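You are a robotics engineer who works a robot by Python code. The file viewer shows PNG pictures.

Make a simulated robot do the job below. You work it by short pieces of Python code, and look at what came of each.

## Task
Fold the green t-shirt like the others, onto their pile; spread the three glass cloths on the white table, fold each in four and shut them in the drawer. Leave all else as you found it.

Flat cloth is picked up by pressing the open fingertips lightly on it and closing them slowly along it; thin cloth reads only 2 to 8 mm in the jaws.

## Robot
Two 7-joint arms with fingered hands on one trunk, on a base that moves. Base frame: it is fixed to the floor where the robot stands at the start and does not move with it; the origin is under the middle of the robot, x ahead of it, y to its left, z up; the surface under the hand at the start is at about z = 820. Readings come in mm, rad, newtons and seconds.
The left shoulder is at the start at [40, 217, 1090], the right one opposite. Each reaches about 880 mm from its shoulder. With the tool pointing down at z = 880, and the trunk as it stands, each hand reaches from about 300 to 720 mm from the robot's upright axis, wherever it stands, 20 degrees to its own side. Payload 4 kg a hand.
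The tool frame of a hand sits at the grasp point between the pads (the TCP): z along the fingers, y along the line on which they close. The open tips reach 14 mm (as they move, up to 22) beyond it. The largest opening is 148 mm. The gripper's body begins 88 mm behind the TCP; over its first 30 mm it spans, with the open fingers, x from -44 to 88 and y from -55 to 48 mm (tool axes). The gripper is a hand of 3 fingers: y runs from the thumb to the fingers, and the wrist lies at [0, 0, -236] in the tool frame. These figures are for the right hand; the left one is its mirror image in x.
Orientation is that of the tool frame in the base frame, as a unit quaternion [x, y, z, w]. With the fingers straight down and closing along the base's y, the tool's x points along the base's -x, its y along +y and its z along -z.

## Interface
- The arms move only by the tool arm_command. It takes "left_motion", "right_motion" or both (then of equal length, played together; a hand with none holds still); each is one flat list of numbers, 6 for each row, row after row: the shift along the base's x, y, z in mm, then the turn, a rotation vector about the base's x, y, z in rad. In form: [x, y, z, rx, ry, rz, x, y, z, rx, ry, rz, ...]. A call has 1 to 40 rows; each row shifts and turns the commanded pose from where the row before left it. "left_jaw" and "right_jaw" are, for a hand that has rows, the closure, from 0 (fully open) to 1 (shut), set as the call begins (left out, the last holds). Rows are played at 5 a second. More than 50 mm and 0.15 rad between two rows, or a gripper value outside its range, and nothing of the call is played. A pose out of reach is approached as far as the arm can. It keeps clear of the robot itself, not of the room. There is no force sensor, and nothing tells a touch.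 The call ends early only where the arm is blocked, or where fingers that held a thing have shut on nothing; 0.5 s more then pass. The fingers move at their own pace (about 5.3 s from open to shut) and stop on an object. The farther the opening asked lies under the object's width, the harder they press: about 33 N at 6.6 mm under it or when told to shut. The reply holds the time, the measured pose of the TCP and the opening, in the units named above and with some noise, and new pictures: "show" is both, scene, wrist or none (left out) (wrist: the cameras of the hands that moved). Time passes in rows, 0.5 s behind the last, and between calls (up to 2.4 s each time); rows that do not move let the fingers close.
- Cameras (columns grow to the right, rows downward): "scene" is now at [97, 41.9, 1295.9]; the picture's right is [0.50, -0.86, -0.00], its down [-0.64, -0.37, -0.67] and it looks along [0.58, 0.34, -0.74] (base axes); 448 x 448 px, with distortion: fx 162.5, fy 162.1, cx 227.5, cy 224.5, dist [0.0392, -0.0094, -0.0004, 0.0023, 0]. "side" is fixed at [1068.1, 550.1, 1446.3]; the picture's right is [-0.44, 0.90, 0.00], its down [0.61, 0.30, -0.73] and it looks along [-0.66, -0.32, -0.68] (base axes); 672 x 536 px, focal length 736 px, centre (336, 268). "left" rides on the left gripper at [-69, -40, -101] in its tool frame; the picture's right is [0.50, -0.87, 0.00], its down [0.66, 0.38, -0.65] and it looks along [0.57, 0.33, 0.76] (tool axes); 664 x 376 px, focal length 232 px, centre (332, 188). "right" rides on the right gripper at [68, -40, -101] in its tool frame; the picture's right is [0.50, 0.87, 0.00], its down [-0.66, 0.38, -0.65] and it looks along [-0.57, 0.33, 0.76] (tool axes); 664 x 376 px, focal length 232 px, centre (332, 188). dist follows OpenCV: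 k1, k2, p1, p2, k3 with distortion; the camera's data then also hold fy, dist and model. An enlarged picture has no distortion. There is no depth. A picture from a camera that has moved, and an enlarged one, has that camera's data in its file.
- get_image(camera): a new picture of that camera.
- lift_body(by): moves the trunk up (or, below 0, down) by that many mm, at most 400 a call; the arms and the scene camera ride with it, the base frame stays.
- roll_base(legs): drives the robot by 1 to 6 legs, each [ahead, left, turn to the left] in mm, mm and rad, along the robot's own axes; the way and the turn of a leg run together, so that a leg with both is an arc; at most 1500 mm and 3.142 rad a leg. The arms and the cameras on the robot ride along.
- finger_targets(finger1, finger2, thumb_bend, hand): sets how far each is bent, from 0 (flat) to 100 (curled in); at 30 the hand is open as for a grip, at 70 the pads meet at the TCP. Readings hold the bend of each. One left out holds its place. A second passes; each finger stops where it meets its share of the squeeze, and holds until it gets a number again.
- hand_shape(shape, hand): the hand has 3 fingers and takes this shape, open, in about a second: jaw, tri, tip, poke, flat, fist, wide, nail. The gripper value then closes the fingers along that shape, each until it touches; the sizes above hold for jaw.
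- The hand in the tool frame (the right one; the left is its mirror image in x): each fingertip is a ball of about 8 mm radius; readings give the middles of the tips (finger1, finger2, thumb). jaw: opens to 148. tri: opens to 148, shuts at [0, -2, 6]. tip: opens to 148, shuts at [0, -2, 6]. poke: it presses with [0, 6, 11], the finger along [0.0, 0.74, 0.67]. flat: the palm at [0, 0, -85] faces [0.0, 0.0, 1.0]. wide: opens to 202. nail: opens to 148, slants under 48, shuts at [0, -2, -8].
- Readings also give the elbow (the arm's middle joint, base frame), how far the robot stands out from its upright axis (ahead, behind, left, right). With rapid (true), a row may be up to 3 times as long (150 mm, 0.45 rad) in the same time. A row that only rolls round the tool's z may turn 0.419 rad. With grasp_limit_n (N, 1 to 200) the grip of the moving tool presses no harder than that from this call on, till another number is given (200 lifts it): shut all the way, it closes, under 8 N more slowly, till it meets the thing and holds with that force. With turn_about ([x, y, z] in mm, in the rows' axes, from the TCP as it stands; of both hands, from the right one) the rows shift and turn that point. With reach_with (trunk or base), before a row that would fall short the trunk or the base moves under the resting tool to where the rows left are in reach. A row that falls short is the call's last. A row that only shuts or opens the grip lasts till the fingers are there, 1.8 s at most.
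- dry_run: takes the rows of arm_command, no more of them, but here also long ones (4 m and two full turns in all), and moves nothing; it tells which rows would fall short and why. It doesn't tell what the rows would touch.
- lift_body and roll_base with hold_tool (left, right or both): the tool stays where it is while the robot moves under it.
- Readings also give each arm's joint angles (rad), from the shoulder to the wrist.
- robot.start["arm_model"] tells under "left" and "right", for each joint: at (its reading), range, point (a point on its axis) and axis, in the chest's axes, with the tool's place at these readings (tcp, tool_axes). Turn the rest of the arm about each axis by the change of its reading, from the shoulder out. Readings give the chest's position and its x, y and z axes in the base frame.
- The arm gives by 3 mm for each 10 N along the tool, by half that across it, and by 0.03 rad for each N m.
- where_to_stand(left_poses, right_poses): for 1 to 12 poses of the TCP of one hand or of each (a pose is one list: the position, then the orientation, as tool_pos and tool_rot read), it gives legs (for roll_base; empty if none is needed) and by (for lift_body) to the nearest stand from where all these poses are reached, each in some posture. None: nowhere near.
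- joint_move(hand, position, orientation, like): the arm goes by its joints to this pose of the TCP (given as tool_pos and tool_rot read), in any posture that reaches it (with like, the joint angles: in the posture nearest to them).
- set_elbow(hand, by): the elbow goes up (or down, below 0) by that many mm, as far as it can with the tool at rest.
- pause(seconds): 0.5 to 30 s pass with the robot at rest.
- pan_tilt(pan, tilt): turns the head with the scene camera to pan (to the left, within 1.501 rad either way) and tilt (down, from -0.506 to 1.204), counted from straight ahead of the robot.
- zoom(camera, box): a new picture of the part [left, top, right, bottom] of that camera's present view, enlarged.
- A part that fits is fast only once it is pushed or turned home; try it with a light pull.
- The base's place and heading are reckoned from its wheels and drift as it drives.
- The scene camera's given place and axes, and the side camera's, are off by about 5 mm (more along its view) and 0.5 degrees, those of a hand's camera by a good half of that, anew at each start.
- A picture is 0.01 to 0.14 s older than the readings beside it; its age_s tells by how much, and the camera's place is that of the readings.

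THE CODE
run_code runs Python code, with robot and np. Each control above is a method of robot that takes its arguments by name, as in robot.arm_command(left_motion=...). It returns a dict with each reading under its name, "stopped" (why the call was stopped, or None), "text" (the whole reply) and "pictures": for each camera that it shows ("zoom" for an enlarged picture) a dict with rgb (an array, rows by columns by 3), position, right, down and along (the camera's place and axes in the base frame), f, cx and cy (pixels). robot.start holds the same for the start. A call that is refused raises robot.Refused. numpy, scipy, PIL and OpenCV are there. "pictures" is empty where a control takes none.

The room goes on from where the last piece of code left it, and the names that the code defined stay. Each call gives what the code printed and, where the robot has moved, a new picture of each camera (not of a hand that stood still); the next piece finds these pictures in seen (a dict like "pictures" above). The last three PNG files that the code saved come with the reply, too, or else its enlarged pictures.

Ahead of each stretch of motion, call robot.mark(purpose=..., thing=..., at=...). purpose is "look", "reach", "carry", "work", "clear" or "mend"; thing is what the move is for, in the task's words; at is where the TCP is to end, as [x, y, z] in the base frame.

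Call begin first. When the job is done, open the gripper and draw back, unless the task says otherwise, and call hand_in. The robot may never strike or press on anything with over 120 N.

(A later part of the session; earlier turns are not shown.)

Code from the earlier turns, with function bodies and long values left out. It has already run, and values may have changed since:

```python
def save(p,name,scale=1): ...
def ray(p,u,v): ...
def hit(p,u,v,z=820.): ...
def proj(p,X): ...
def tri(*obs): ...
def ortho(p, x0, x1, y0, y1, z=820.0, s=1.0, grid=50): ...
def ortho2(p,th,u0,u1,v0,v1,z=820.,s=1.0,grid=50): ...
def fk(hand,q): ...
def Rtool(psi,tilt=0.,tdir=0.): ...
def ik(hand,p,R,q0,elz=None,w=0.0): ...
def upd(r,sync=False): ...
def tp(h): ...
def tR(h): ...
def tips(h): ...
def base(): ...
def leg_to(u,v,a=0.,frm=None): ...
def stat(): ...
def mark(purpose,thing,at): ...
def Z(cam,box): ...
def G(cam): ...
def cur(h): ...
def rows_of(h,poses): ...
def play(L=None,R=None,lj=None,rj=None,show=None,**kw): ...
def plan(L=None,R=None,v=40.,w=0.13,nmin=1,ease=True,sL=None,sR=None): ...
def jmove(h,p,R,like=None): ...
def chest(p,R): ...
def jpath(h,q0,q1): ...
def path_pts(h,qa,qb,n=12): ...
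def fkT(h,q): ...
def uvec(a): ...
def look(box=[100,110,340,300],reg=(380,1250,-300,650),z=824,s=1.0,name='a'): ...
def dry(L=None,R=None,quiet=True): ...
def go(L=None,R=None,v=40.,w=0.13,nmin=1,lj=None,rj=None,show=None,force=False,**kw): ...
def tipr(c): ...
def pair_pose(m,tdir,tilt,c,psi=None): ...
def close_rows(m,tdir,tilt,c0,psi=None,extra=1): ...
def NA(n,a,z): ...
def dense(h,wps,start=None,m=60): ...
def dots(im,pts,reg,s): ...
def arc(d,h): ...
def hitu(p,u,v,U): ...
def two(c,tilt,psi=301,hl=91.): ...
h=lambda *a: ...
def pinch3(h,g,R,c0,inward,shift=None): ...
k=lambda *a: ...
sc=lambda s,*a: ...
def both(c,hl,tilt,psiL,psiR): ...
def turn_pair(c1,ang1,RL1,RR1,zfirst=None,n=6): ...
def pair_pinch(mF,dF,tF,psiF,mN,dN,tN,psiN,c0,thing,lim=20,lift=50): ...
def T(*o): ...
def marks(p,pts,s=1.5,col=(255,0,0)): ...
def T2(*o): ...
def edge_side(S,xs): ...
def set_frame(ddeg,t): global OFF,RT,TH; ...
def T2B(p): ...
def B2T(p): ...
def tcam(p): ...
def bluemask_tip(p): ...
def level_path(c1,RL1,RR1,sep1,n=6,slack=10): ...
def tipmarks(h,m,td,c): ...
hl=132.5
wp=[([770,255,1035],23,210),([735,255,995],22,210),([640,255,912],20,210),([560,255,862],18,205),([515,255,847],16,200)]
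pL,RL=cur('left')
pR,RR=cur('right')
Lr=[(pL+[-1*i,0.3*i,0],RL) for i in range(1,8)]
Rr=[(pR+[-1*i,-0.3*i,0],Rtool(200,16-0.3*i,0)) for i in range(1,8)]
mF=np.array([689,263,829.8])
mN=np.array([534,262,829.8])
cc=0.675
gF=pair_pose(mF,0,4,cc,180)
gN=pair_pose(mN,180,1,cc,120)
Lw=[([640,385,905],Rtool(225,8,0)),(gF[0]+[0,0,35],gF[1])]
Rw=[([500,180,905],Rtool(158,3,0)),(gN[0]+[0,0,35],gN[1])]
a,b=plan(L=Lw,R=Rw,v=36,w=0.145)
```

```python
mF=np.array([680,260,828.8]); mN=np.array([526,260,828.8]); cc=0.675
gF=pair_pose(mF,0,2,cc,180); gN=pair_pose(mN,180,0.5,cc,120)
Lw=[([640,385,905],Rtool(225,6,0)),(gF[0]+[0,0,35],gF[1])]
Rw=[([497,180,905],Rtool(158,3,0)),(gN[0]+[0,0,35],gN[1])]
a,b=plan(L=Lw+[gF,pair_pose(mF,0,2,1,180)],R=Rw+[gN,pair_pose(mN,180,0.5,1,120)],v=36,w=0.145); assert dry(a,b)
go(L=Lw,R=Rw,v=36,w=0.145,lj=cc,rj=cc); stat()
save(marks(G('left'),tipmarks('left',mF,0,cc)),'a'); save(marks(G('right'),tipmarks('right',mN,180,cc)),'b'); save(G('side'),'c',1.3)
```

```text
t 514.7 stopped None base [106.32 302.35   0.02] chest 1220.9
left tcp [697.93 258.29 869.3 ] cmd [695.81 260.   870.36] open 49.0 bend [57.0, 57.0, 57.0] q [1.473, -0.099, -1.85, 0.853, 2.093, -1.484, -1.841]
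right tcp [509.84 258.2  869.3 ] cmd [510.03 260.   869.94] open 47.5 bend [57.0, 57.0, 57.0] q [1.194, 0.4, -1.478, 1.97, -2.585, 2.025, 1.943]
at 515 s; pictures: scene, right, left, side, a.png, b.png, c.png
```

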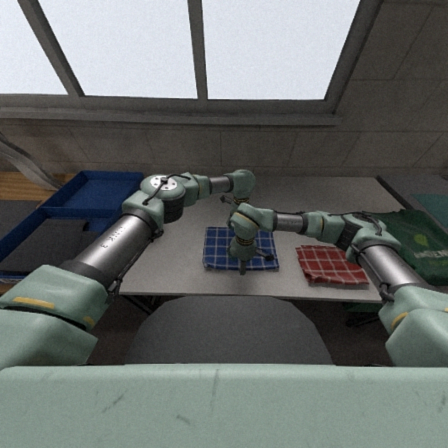

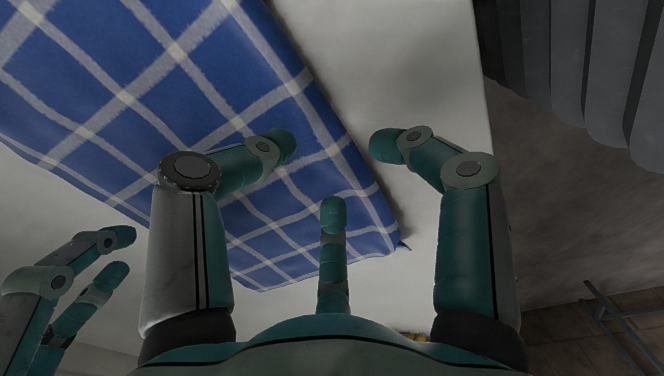

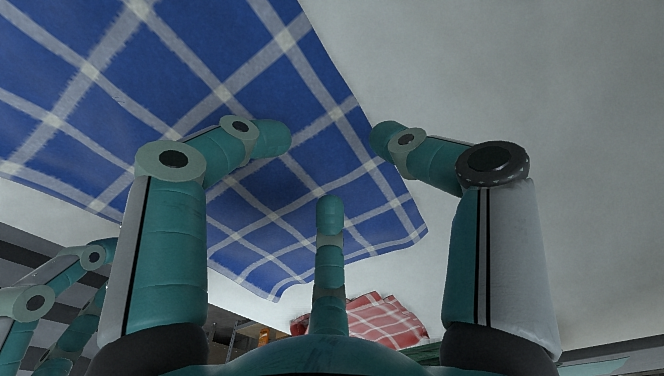

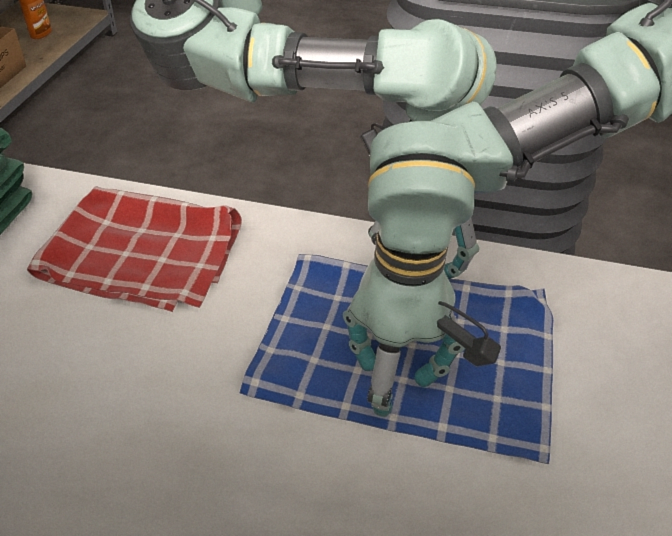

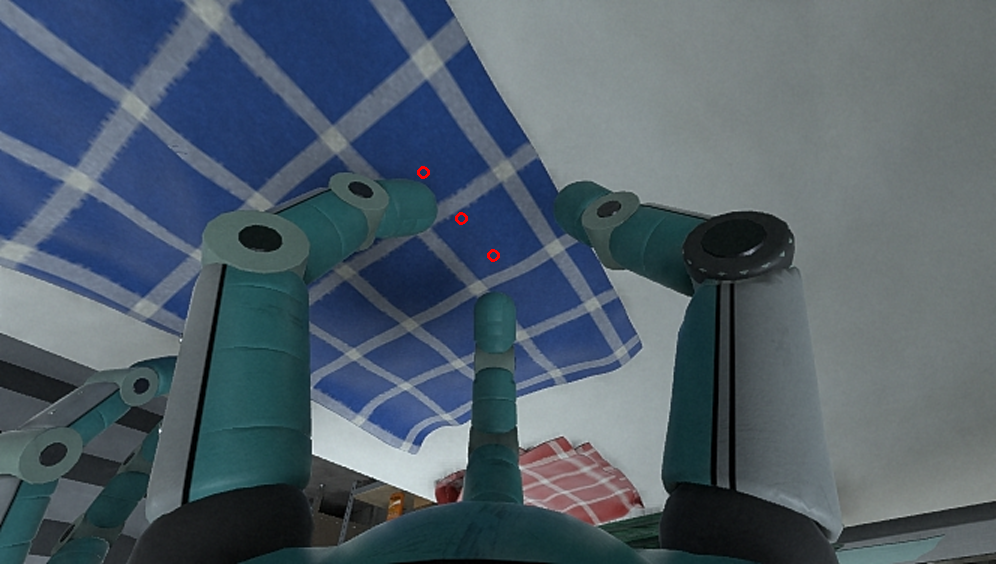

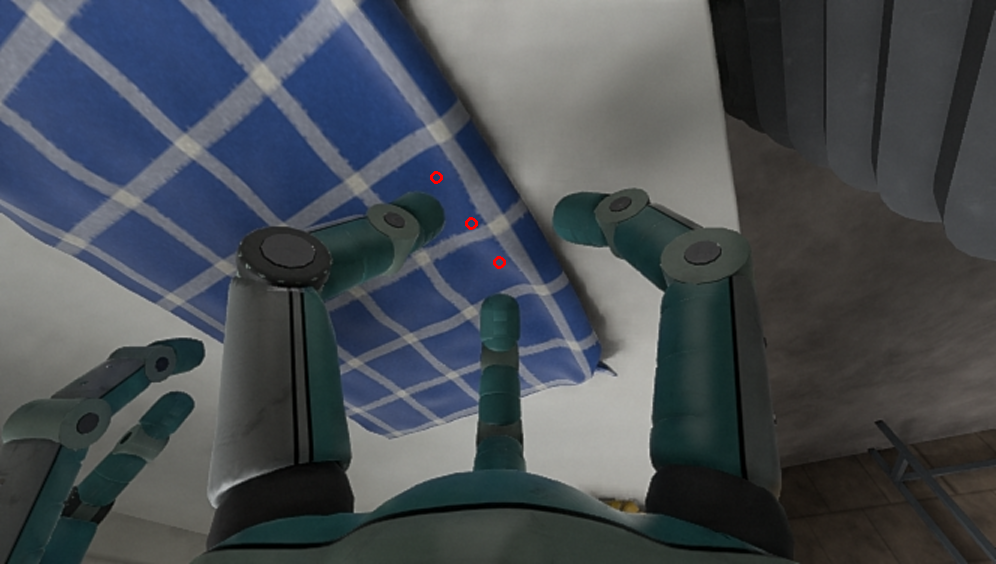

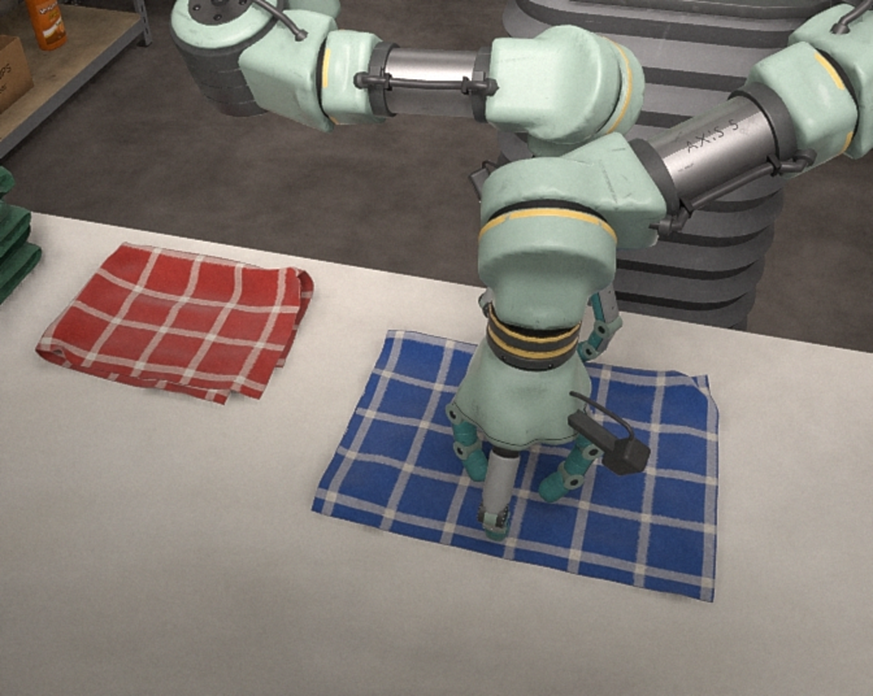

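```python
pair_pinch(mF+[-1,1.5,0],0,2,180,mN+[1,1.5,0],180,0.5,120,cc,'blue glass cloth',lim=20,lift=50)
save(G('left'),'a',1.3); save(G('right'),'b',1.3); save(G('side'),'c',1.3)
```

```text
[[684.09 288.96 830.49]
 [679.59 234.54 831.61]
 [729.15 257.87 831.91]] [[479.79 260.87 830.77]
 [526.87 286.72 830.91]
 [526.89 232.03 831.02]]
t 518.5 stopped None base [106.32 302.35   0.02] chest 1221.3
left tcp [686.35 259.96 837.6 ] cmd [682.79 261.5  834.94] open 0.0 bend [69.0, 69.0, 70.0] q [1.421, -0.084, -1.864, 0.89, 2.018, -1.422, -1.824]
right tcp [523.15 259.48 836.8 ] cmd [523.05 261.5  834.83] open 0.0 bend [68.0, 68.0, 70.0] q [1.171, 0.389, -1.538, 1.876, -2.569, 1.904, 1.943]
t 519.9 stopped None base [106.32 302.35   0.02] chest 1221.9
left tcp [685.1  260.37 884.7 ] cmd [682.79 261.5  884.94] open 0.0 bend [69.0, 70.0, 70.0] q [1.52, -0.054, -1.871, 0.99, 2.1, -1.471, -1.759]
right tcp [522.68 258.55 884.7 ] cmd [523.05 261.5  884.83] open 0.0 bend [68.0, 68.0, 70.0] q [1.258, 0.398, -1.503, 1.939, -2.51, 1.984, 1.948]
at 520 s; pictures: scene, right, left, side, a.png, b.png, c.png
```

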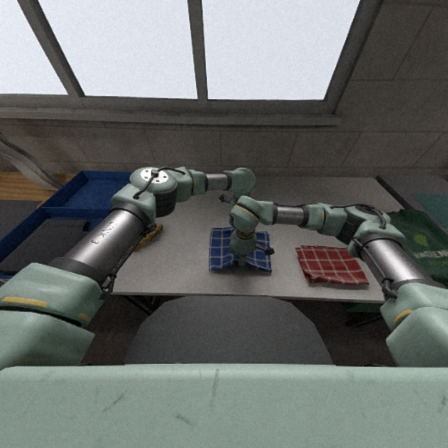

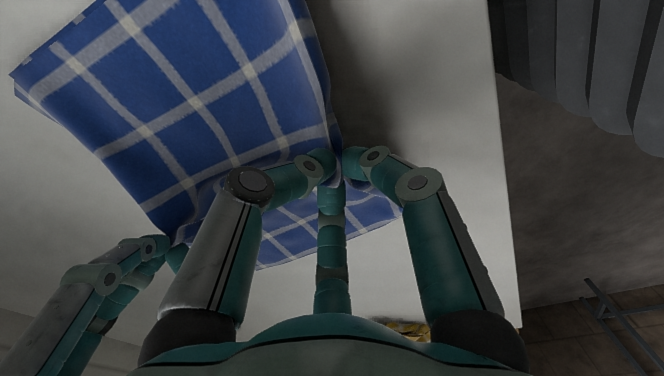

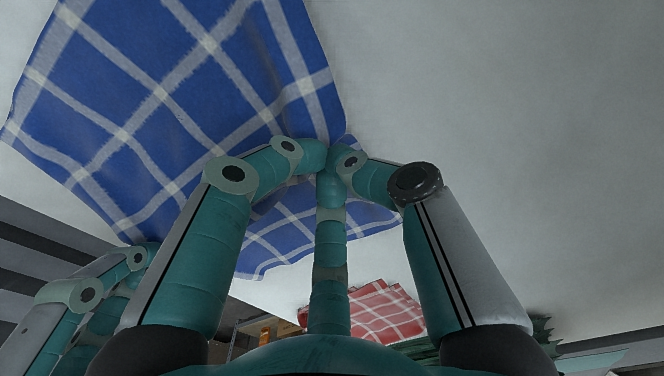

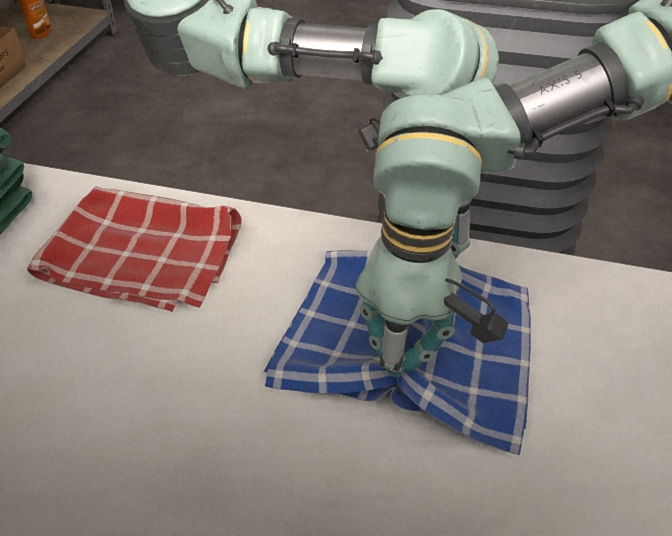

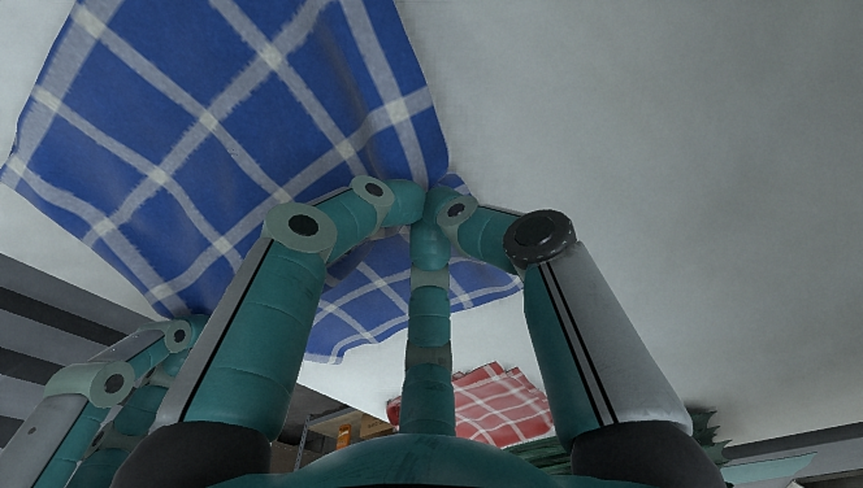

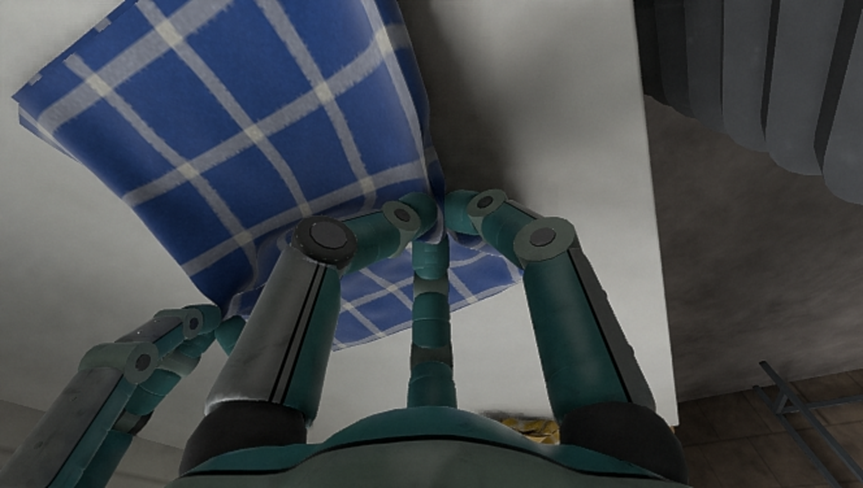

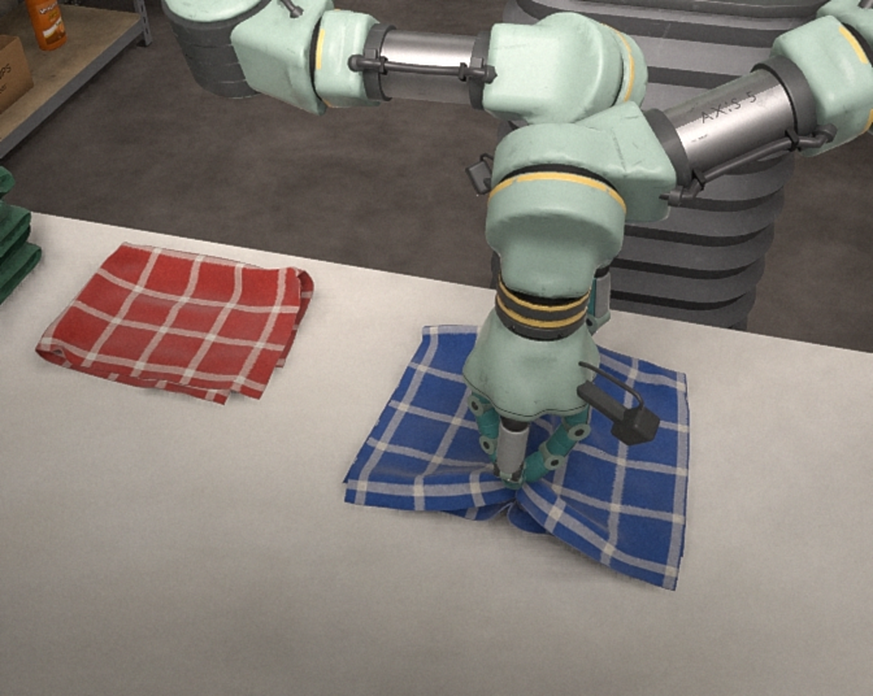

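```python
save(Z('side',[330,330,470,440]),'a',1.5); save(Z('right',[100,180,260,290]),'b',1.3)
```

```text
at 523 s; pictures: a.png, b.png
```

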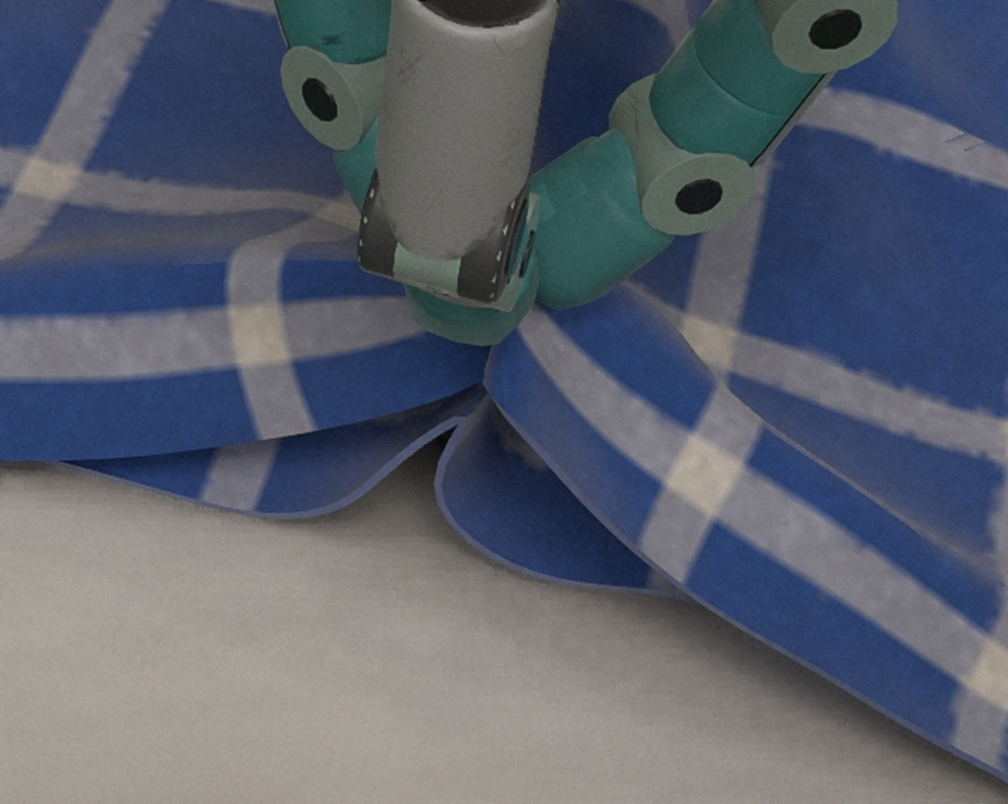

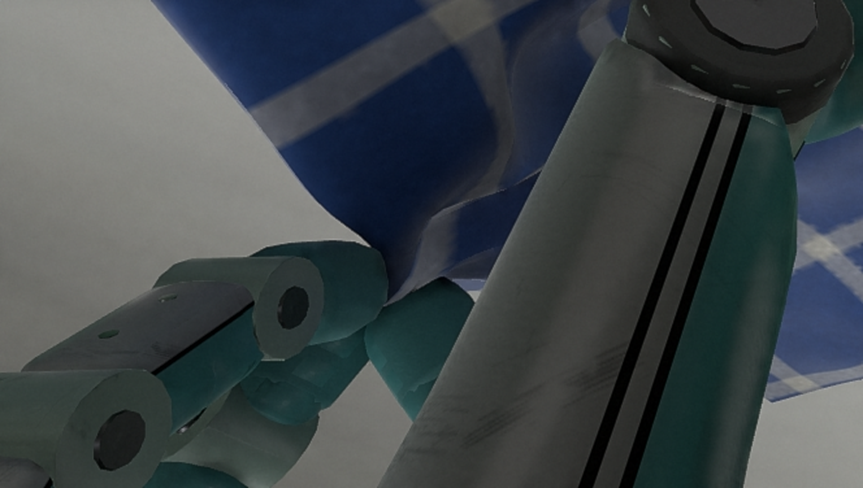

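```python
pz=Z('side',[330,330,470,440])
for nm,(x,y) in dict(apex=(460,420),top=(487,385),loop=(440,490),low=(300,515),low2=(560,580)).items():
    print(nm,[hit(pz,x/1.5,y/1.5,z).round(0).tolist() for z in (825,845,860,875)])
print(tips('left'),[ (proj(pz,t)[0]*1.5).round() for t in tips('left')])
```

```text
apex [[673.0, 262.0, 825.0], [689.0, 264.0, 845.0], [700.0, 266.0, 860.0], [712.0, 268.0, 875.0]]
top [[666.0, 265.0, 825.0], [681.0, 267.0, 845.0], [693.0, 268.0, 860.0], [705.0, 270.0, 875.0]]
loop [[686.0, 262.0, 825.0], [701.0, 264.0, 845.0], [713.0, 266.0, 860.0], [724.0, 267.0, 875.0]]
low [[696.0, 244.0, 825.0], [711.0, 246.0, 845.0], [722.0, 248.0, 860.0], [733.0, 250.0, 875.0]]
low2 [[697.0, 282.0, 825.0], [712.0, 283.0, 845.0], [723.0, 284.0, 860.0], [734.0, 285.0, 875.0]]
[[681.03 269.48 877.29]
 [682.12 253.13 878.84]
 [690.37 259.82 877.82]] [array([519., 240.]), array([402., 215.]), array([437., 275.])]
at 526 s; pictures: 690_zoom.png
```

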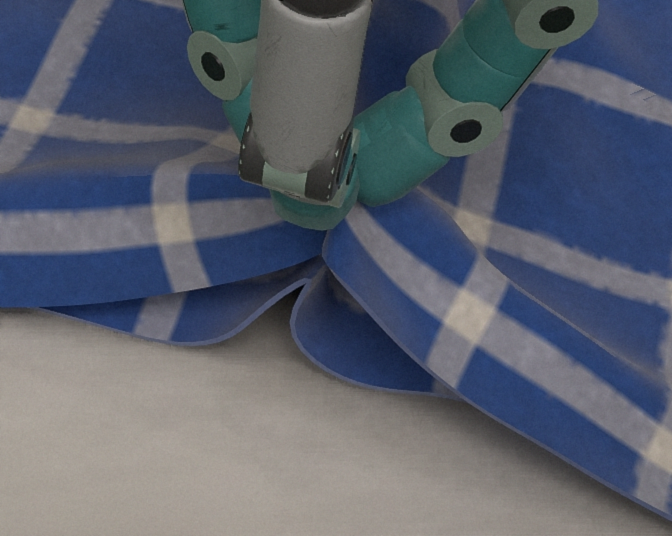

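```python
pL,RL=cur('left'); pR,RR=cur('right')
mark('work','blue glass cloth (fold in four)',[pL[0],pL[1],1010])
go(L=[[pL[0]+2,pL[1],1010]],R=[[pR[0]-1,pR[1],1010]],v=22); stat()
save(Z('side',[280,200,540,420]),'a',1.3); save(G('right'),'b',1.3); save(G('left'),'c',1.3)
```

```text
t 528.0 stopped None base [106.32 302.35   0.02] chest 1220.2
left tcp [ 687.44  260.38 1009.7 ] cmd [ 684.79  261.5  1010.  ] open 0.0 bend [69.0, 70.0, 70.0] q [1.738, -0.031, -1.81, 1.038, 2.327, -1.67, -1.682]
right tcp [ 522.11  259.35 1009.1 ] cmd [ 522.05  261.5  1010.  ] open 0.0 bend [68.0, 68.0, 70.0] q [1.497, 0.389, -1.388, 1.99, -2.321, 2.162, 1.916]
at 529 s; pictures: scene, right, left, side, a.png, b.png, c.png
```

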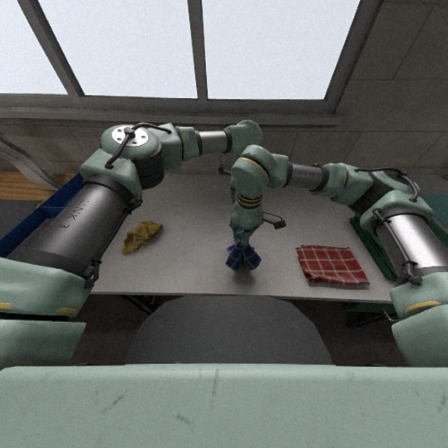

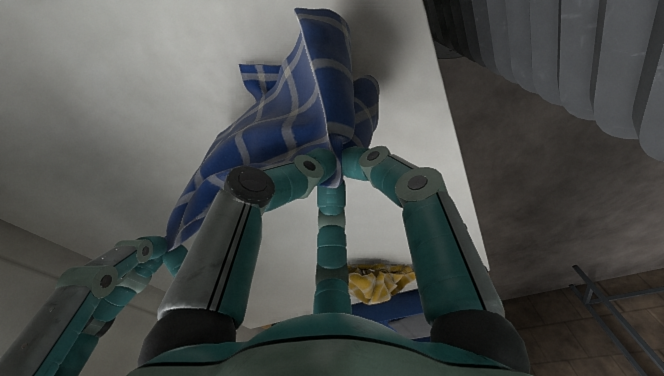

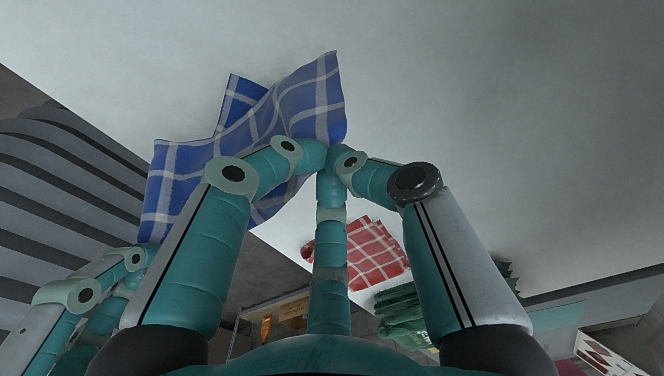

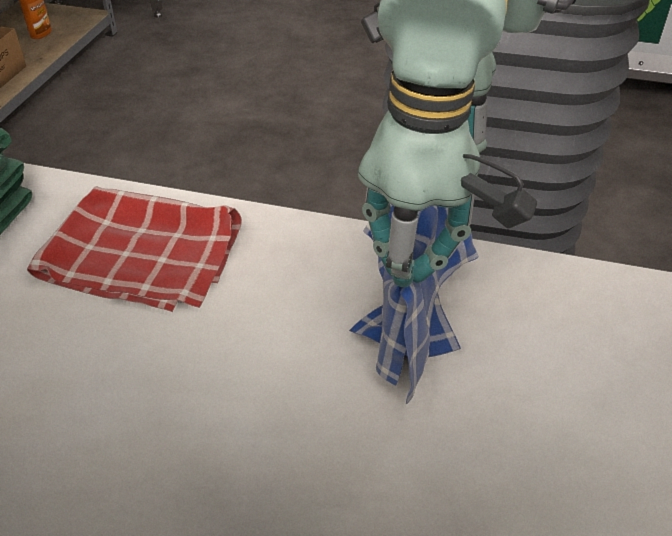

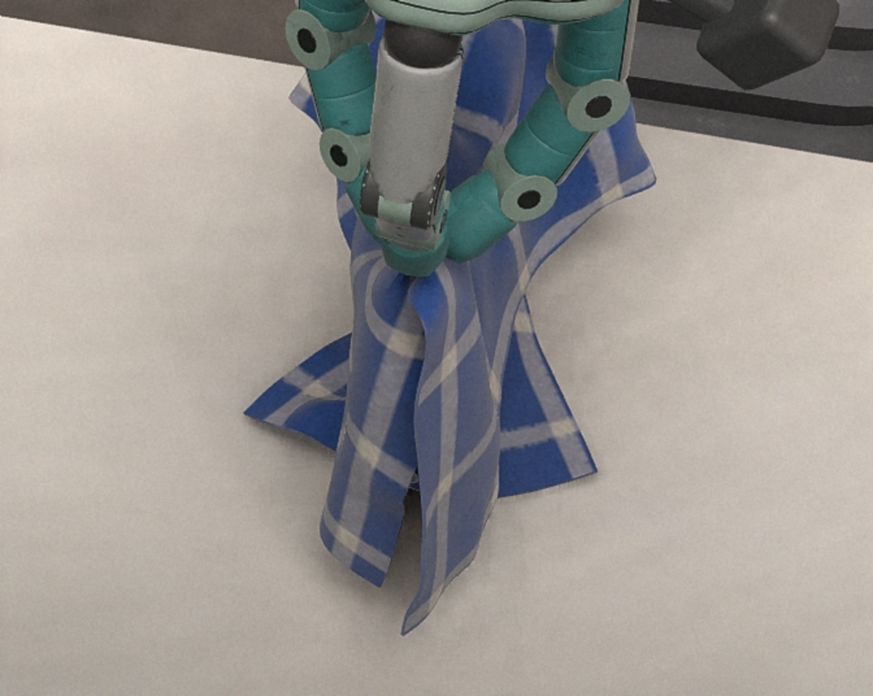

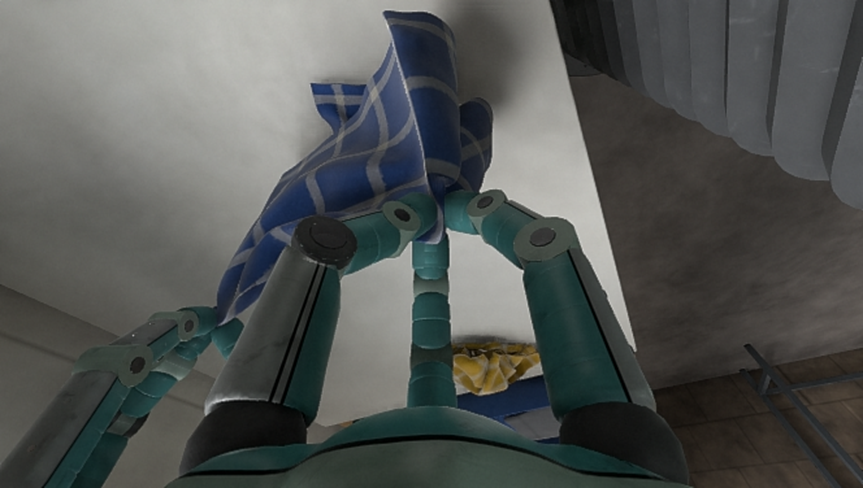

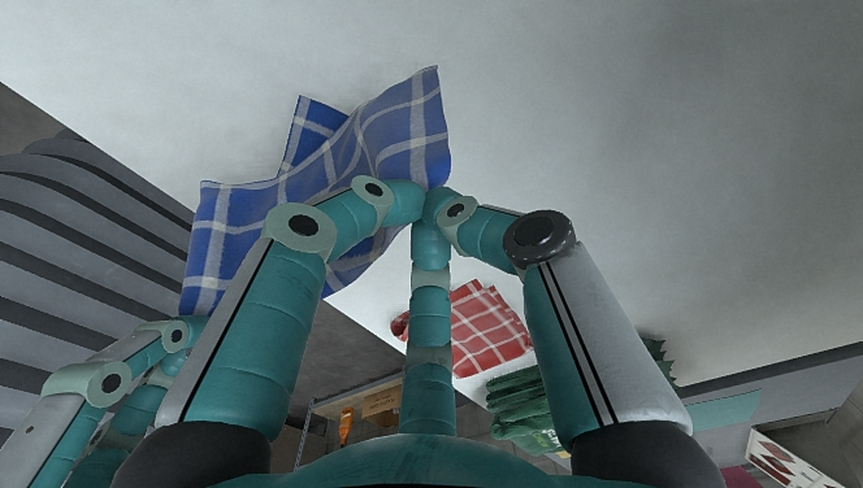

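```python
Lw,Rw,hl=turn_pair([640,272,1110],90,Rtool(270,10,0),Rtool(210,15,0),zfirst=1095)
Rp=Rw[-1][0]; L2=2*hl
for ph in (22,44,65):
    Lw.append((Rp+L2*np.array([0,np.cos(np.radians(ph)),-np.sin(np.radians(ph))]),Rtool(270,ph,-90+max(0,44-ph))))
    Rw.append((Rp,Rtool(210,15,0)))
a,b=plan(L=Lw,R=Rw,v=25,w=0.12); print(len(a),hl); assert dry(a,b)
mark('mend','blue glass cloth (nest the loose layer)',Lw[-1][0])
play(a,b); stat()
save(Z('scene',[200,155,290,245]),'a',2); save(Z('side',[240,90,560,400]),'b',1.4); save(G('left'),'c',1.4)
```

```text
28 81.36782740356404
t 538.0 stopped None base [106.32 302.35   0.02] chest 1220.1
left tcp [642.42 258.11 962.3 ] cmd [640.   259.41 962.51] open 0.0 bend [70.0, 71.0, 70.0] q [1.227, 0.51, -1.504, 1.494, 2.431, -0.724, -1.018]
right tcp [ 639.95  188.94 1109.4 ] cmd [ 640.    190.63 1110.  ] open 0.0 bend [69.0, 68.0, 70.0] q [1.892, 0.546, -1.639, 1.806, -2.122, 1.847, 0.173]
at 539 s; pictures: scene, right, left, side, a.png, b.png, c.png
```

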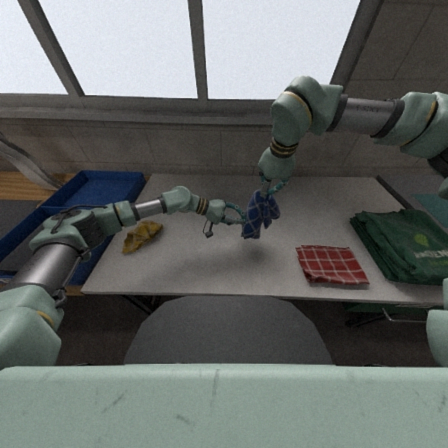

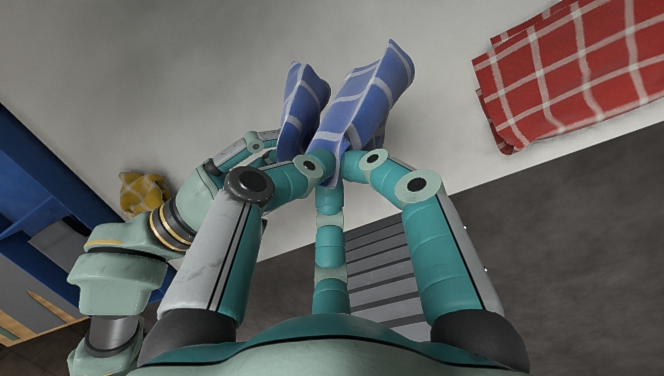

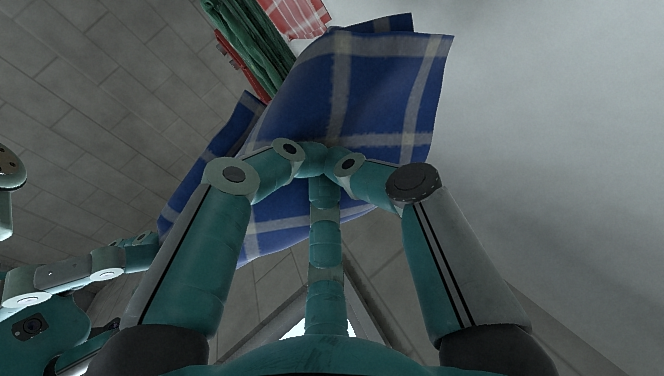

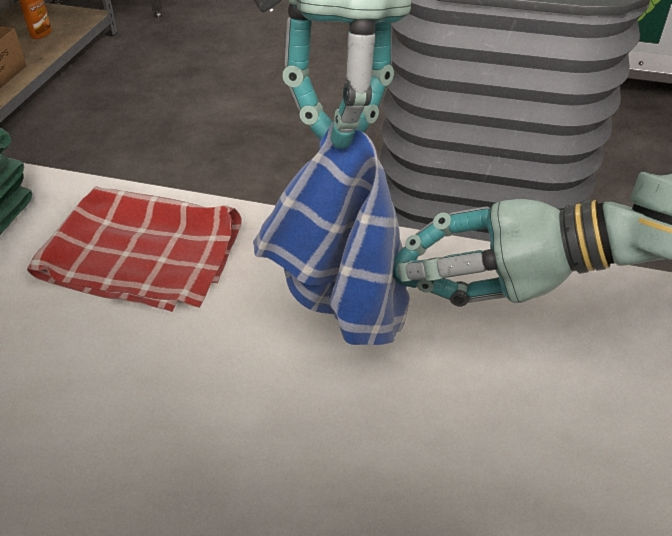

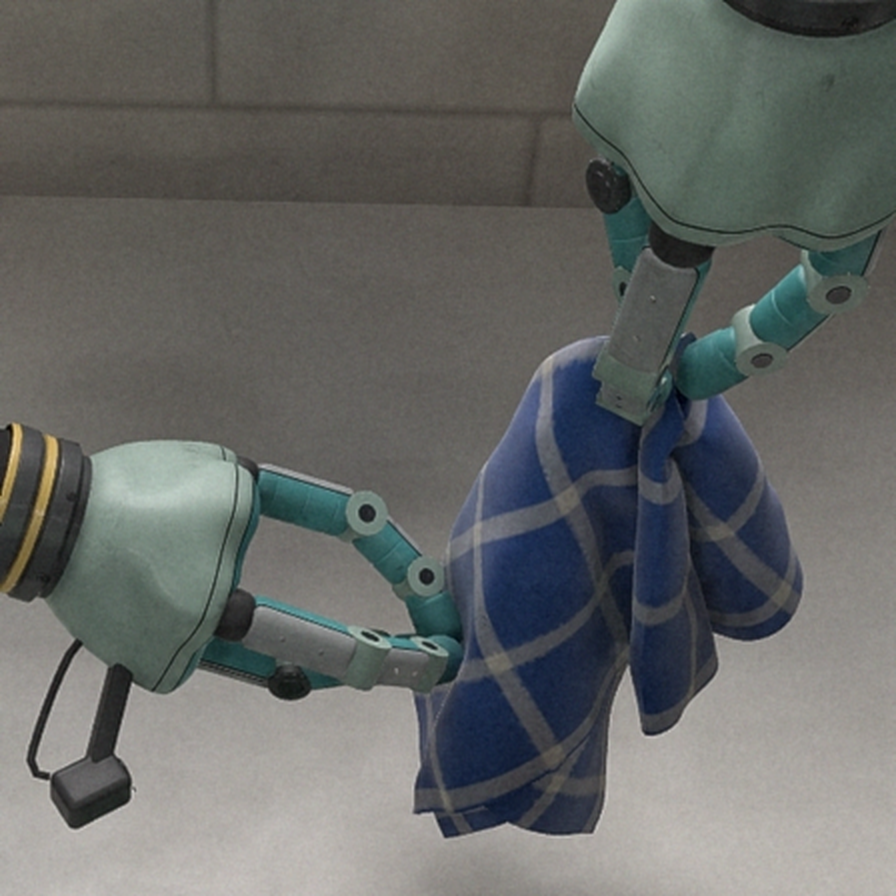

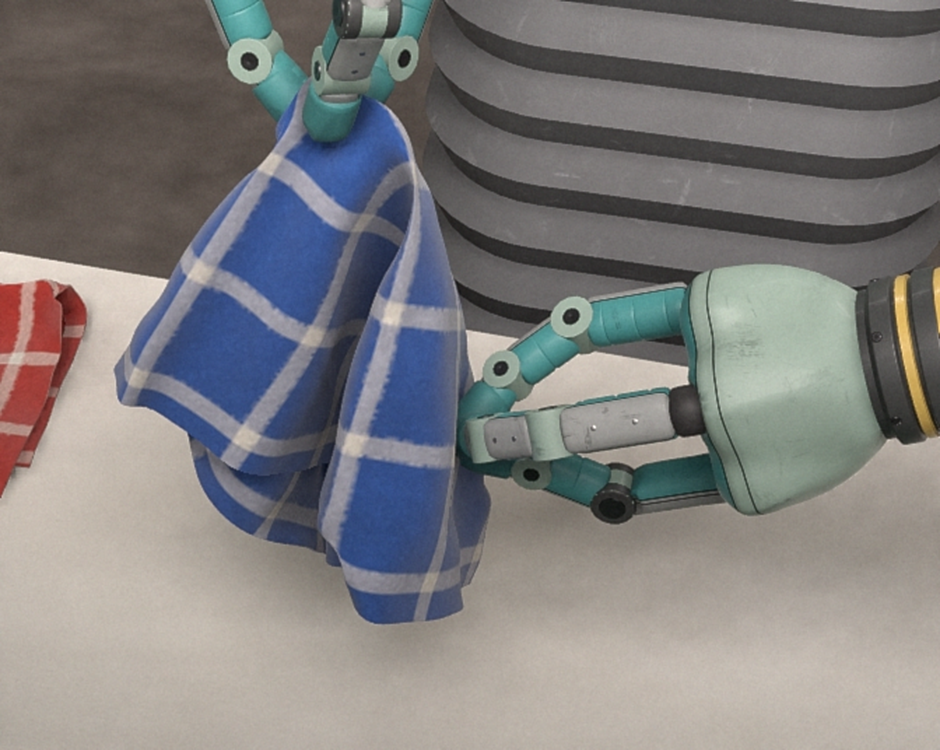

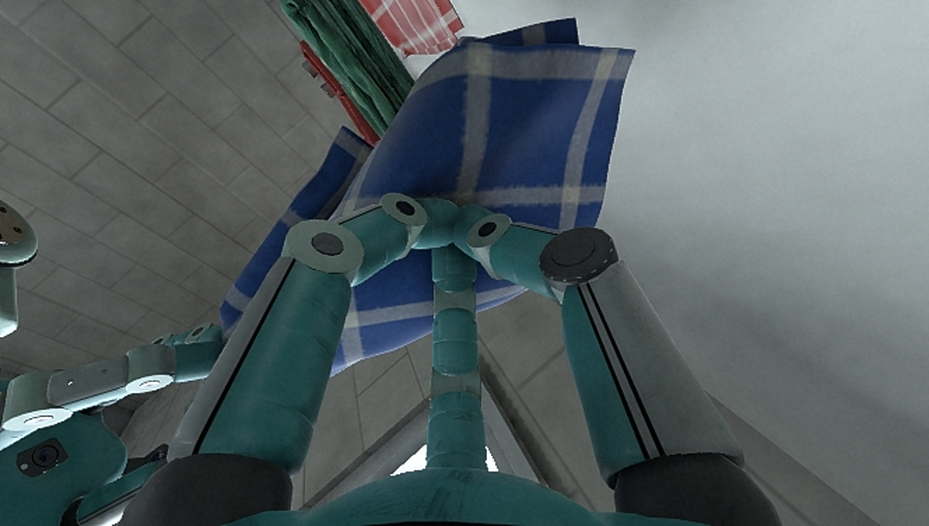

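```python
bs=Z('scene',[230,180,290,245]); bd=Z('side',[230,110,450,360]); br=Z('right',[260,20,430,190]); bl=Z('left',[140,0,470,290])
save(bs,'a',2); save(br,'b',1.5); save(bl,'c',1.5)
```

```text
at 539 s; pictures: a.png, b.png, c.png
```

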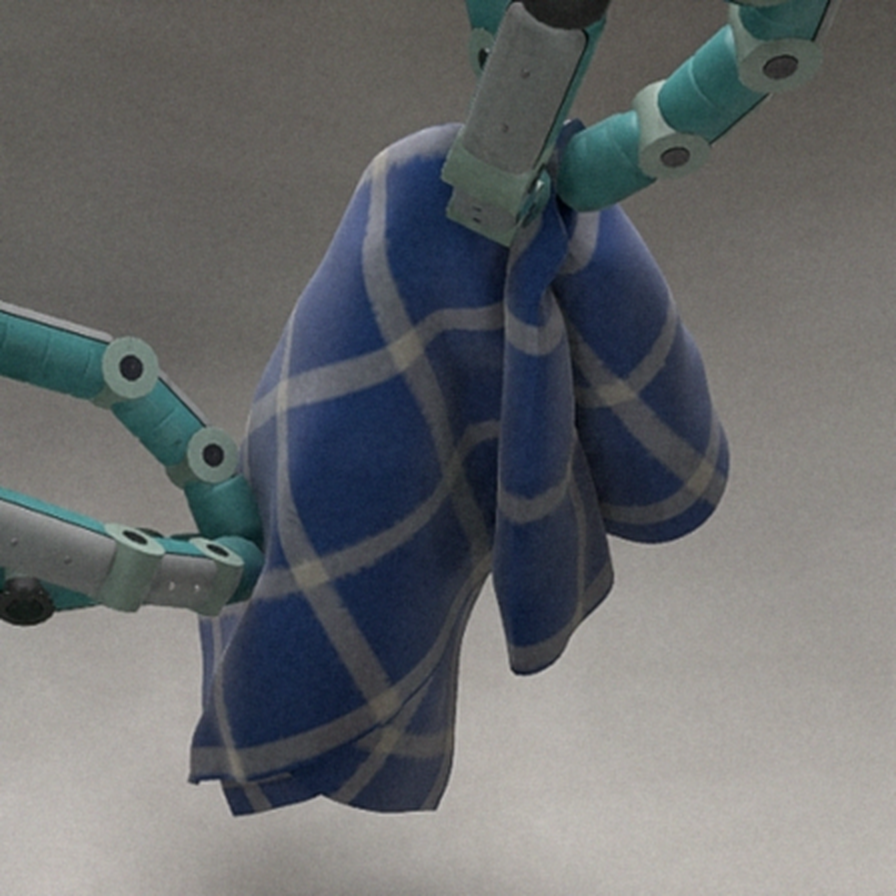

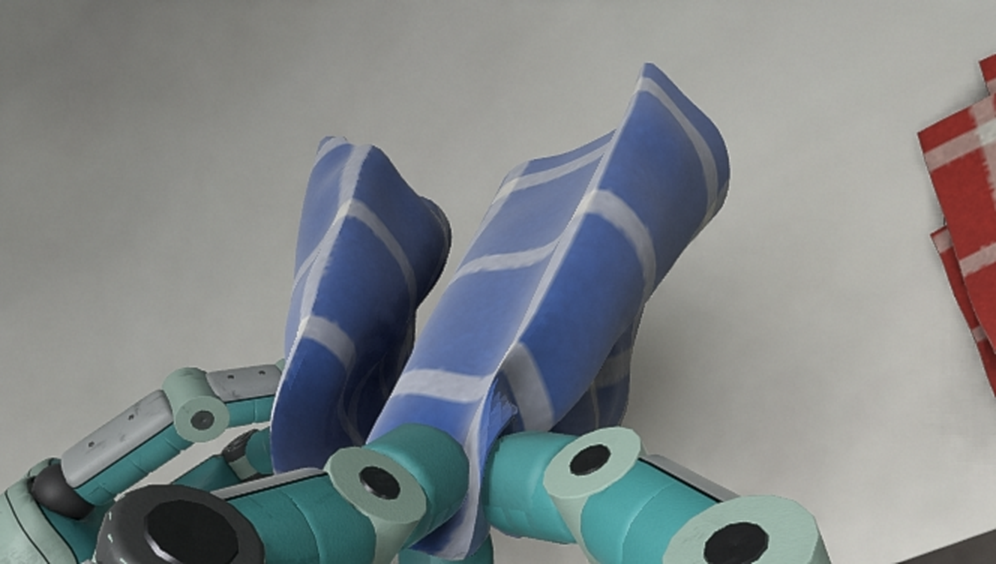

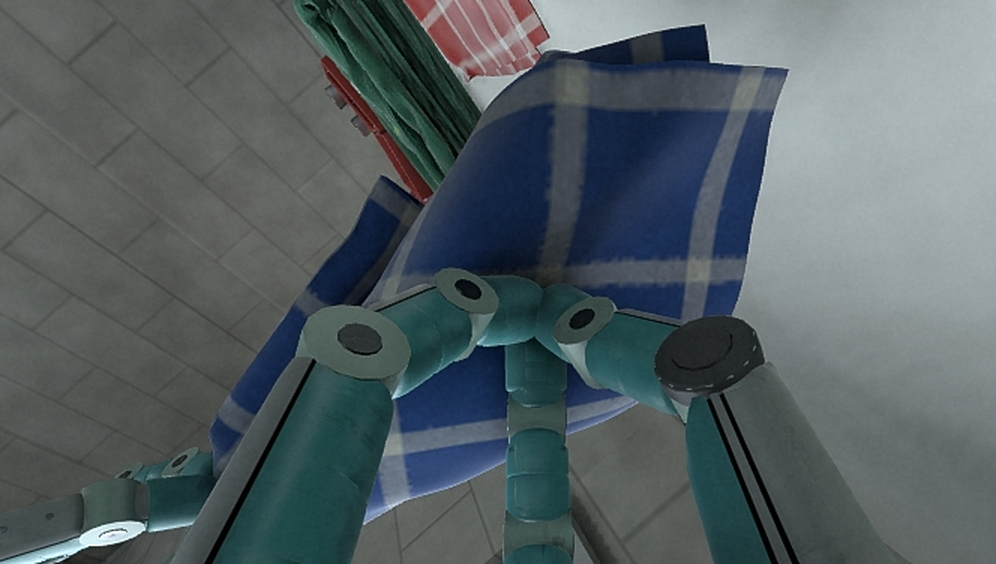

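```python
print('outer near',T2((bs,2,192,779),(bl,1.5,787,69)))
print('inner near',T2((bs,2,235,813),(bl,1.5,703,26)))
print('outer x',T2((bs,2,228,755),(bl,1.5,745,90)))
print('outer x2',T2((bs,2,382,705),(bl,1.5,568,85)))
save(bd,'a',1.5)
print(proj(bd,np.array([590,262,870.]))[0]*1.5)
for z in (850,870,890): X=hit(bs,440/2,808/2,z); print(X,proj(bd,X)[0]*1.5)
```

```text
outer near (array([627.7, 257.9, 869.5]), [1.4, 1.4])
inner near (array([607.9, 246.3, 879.7]), [1.1, 1.1])
outer x (array([630.5, 247.3, 875.7]), [3.0, 3.0])
outer x2 (array([612.6, 207. , 910.1]), [11.6, 11.6])
[731.72 621.09]
[634.5  177.81 850.  ] [458.89 707.89]
[619.81 182.24 870.  ] [482.53 639.09]
[605.11 186.67 890.  ] [506.4  569.59]
at 539 s; pictures: a.png
```

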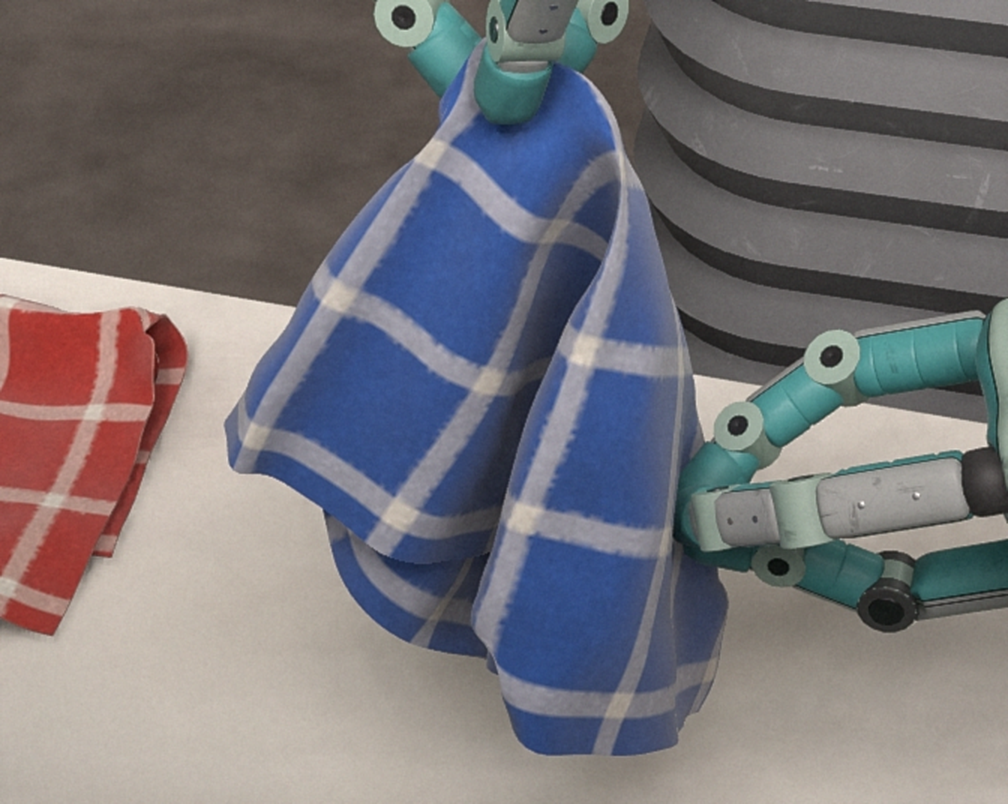

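```python
Lw=[([640,330,975],Rtool(280,67,-90)),([640,375,985],Rtool(300,70,-90))]
Rw=[([640,190,1135],Rtool(175,12,0)),([640,190,1170],Rtool(105,8,0))]
a,b=plan(L=Lw,R=Rw,v=15,w=0.1); print(len(a)); assert dry(a,b)
mark('mend','blue glass cloth (turn a corner to the left hand)',Rw[-1][0])
play(a,b,lj=0.72); upd(robot.pause(seconds=2.0)); stat()
bs=Z('scene',[220,165,295,240]); bd=Z('side',[230,60,480,340]); bl=Z('left',[160,20,440,220])
save(bs,'a',2); save(bd,'b',1.5); save(bl,'c',1.5)
```

```text
20
t 545.9 stopped None base [106.32 302.35   0.02] chest 1221.6
left tcp [642.37 374.48 984.4 ] cmd [640. 375. 985.] open 41.9 bend [59.0, 59.0, 58.0] q [1.056, 0.709, -1.189, 1.473, 2.59, -1.082, -0.543]
right tcp [ 639.66  188.39 1169.6 ] cmd [ 640.  190. 1170.] open 0.0 bend [69.0, 68.0, 70.0] q [1.852, 0.482, -1.403, 1.592, -2.26, 2.26, 1.656]
at 546 s; pictures: scene, right, left, side, a.png, b.png, c.png
```

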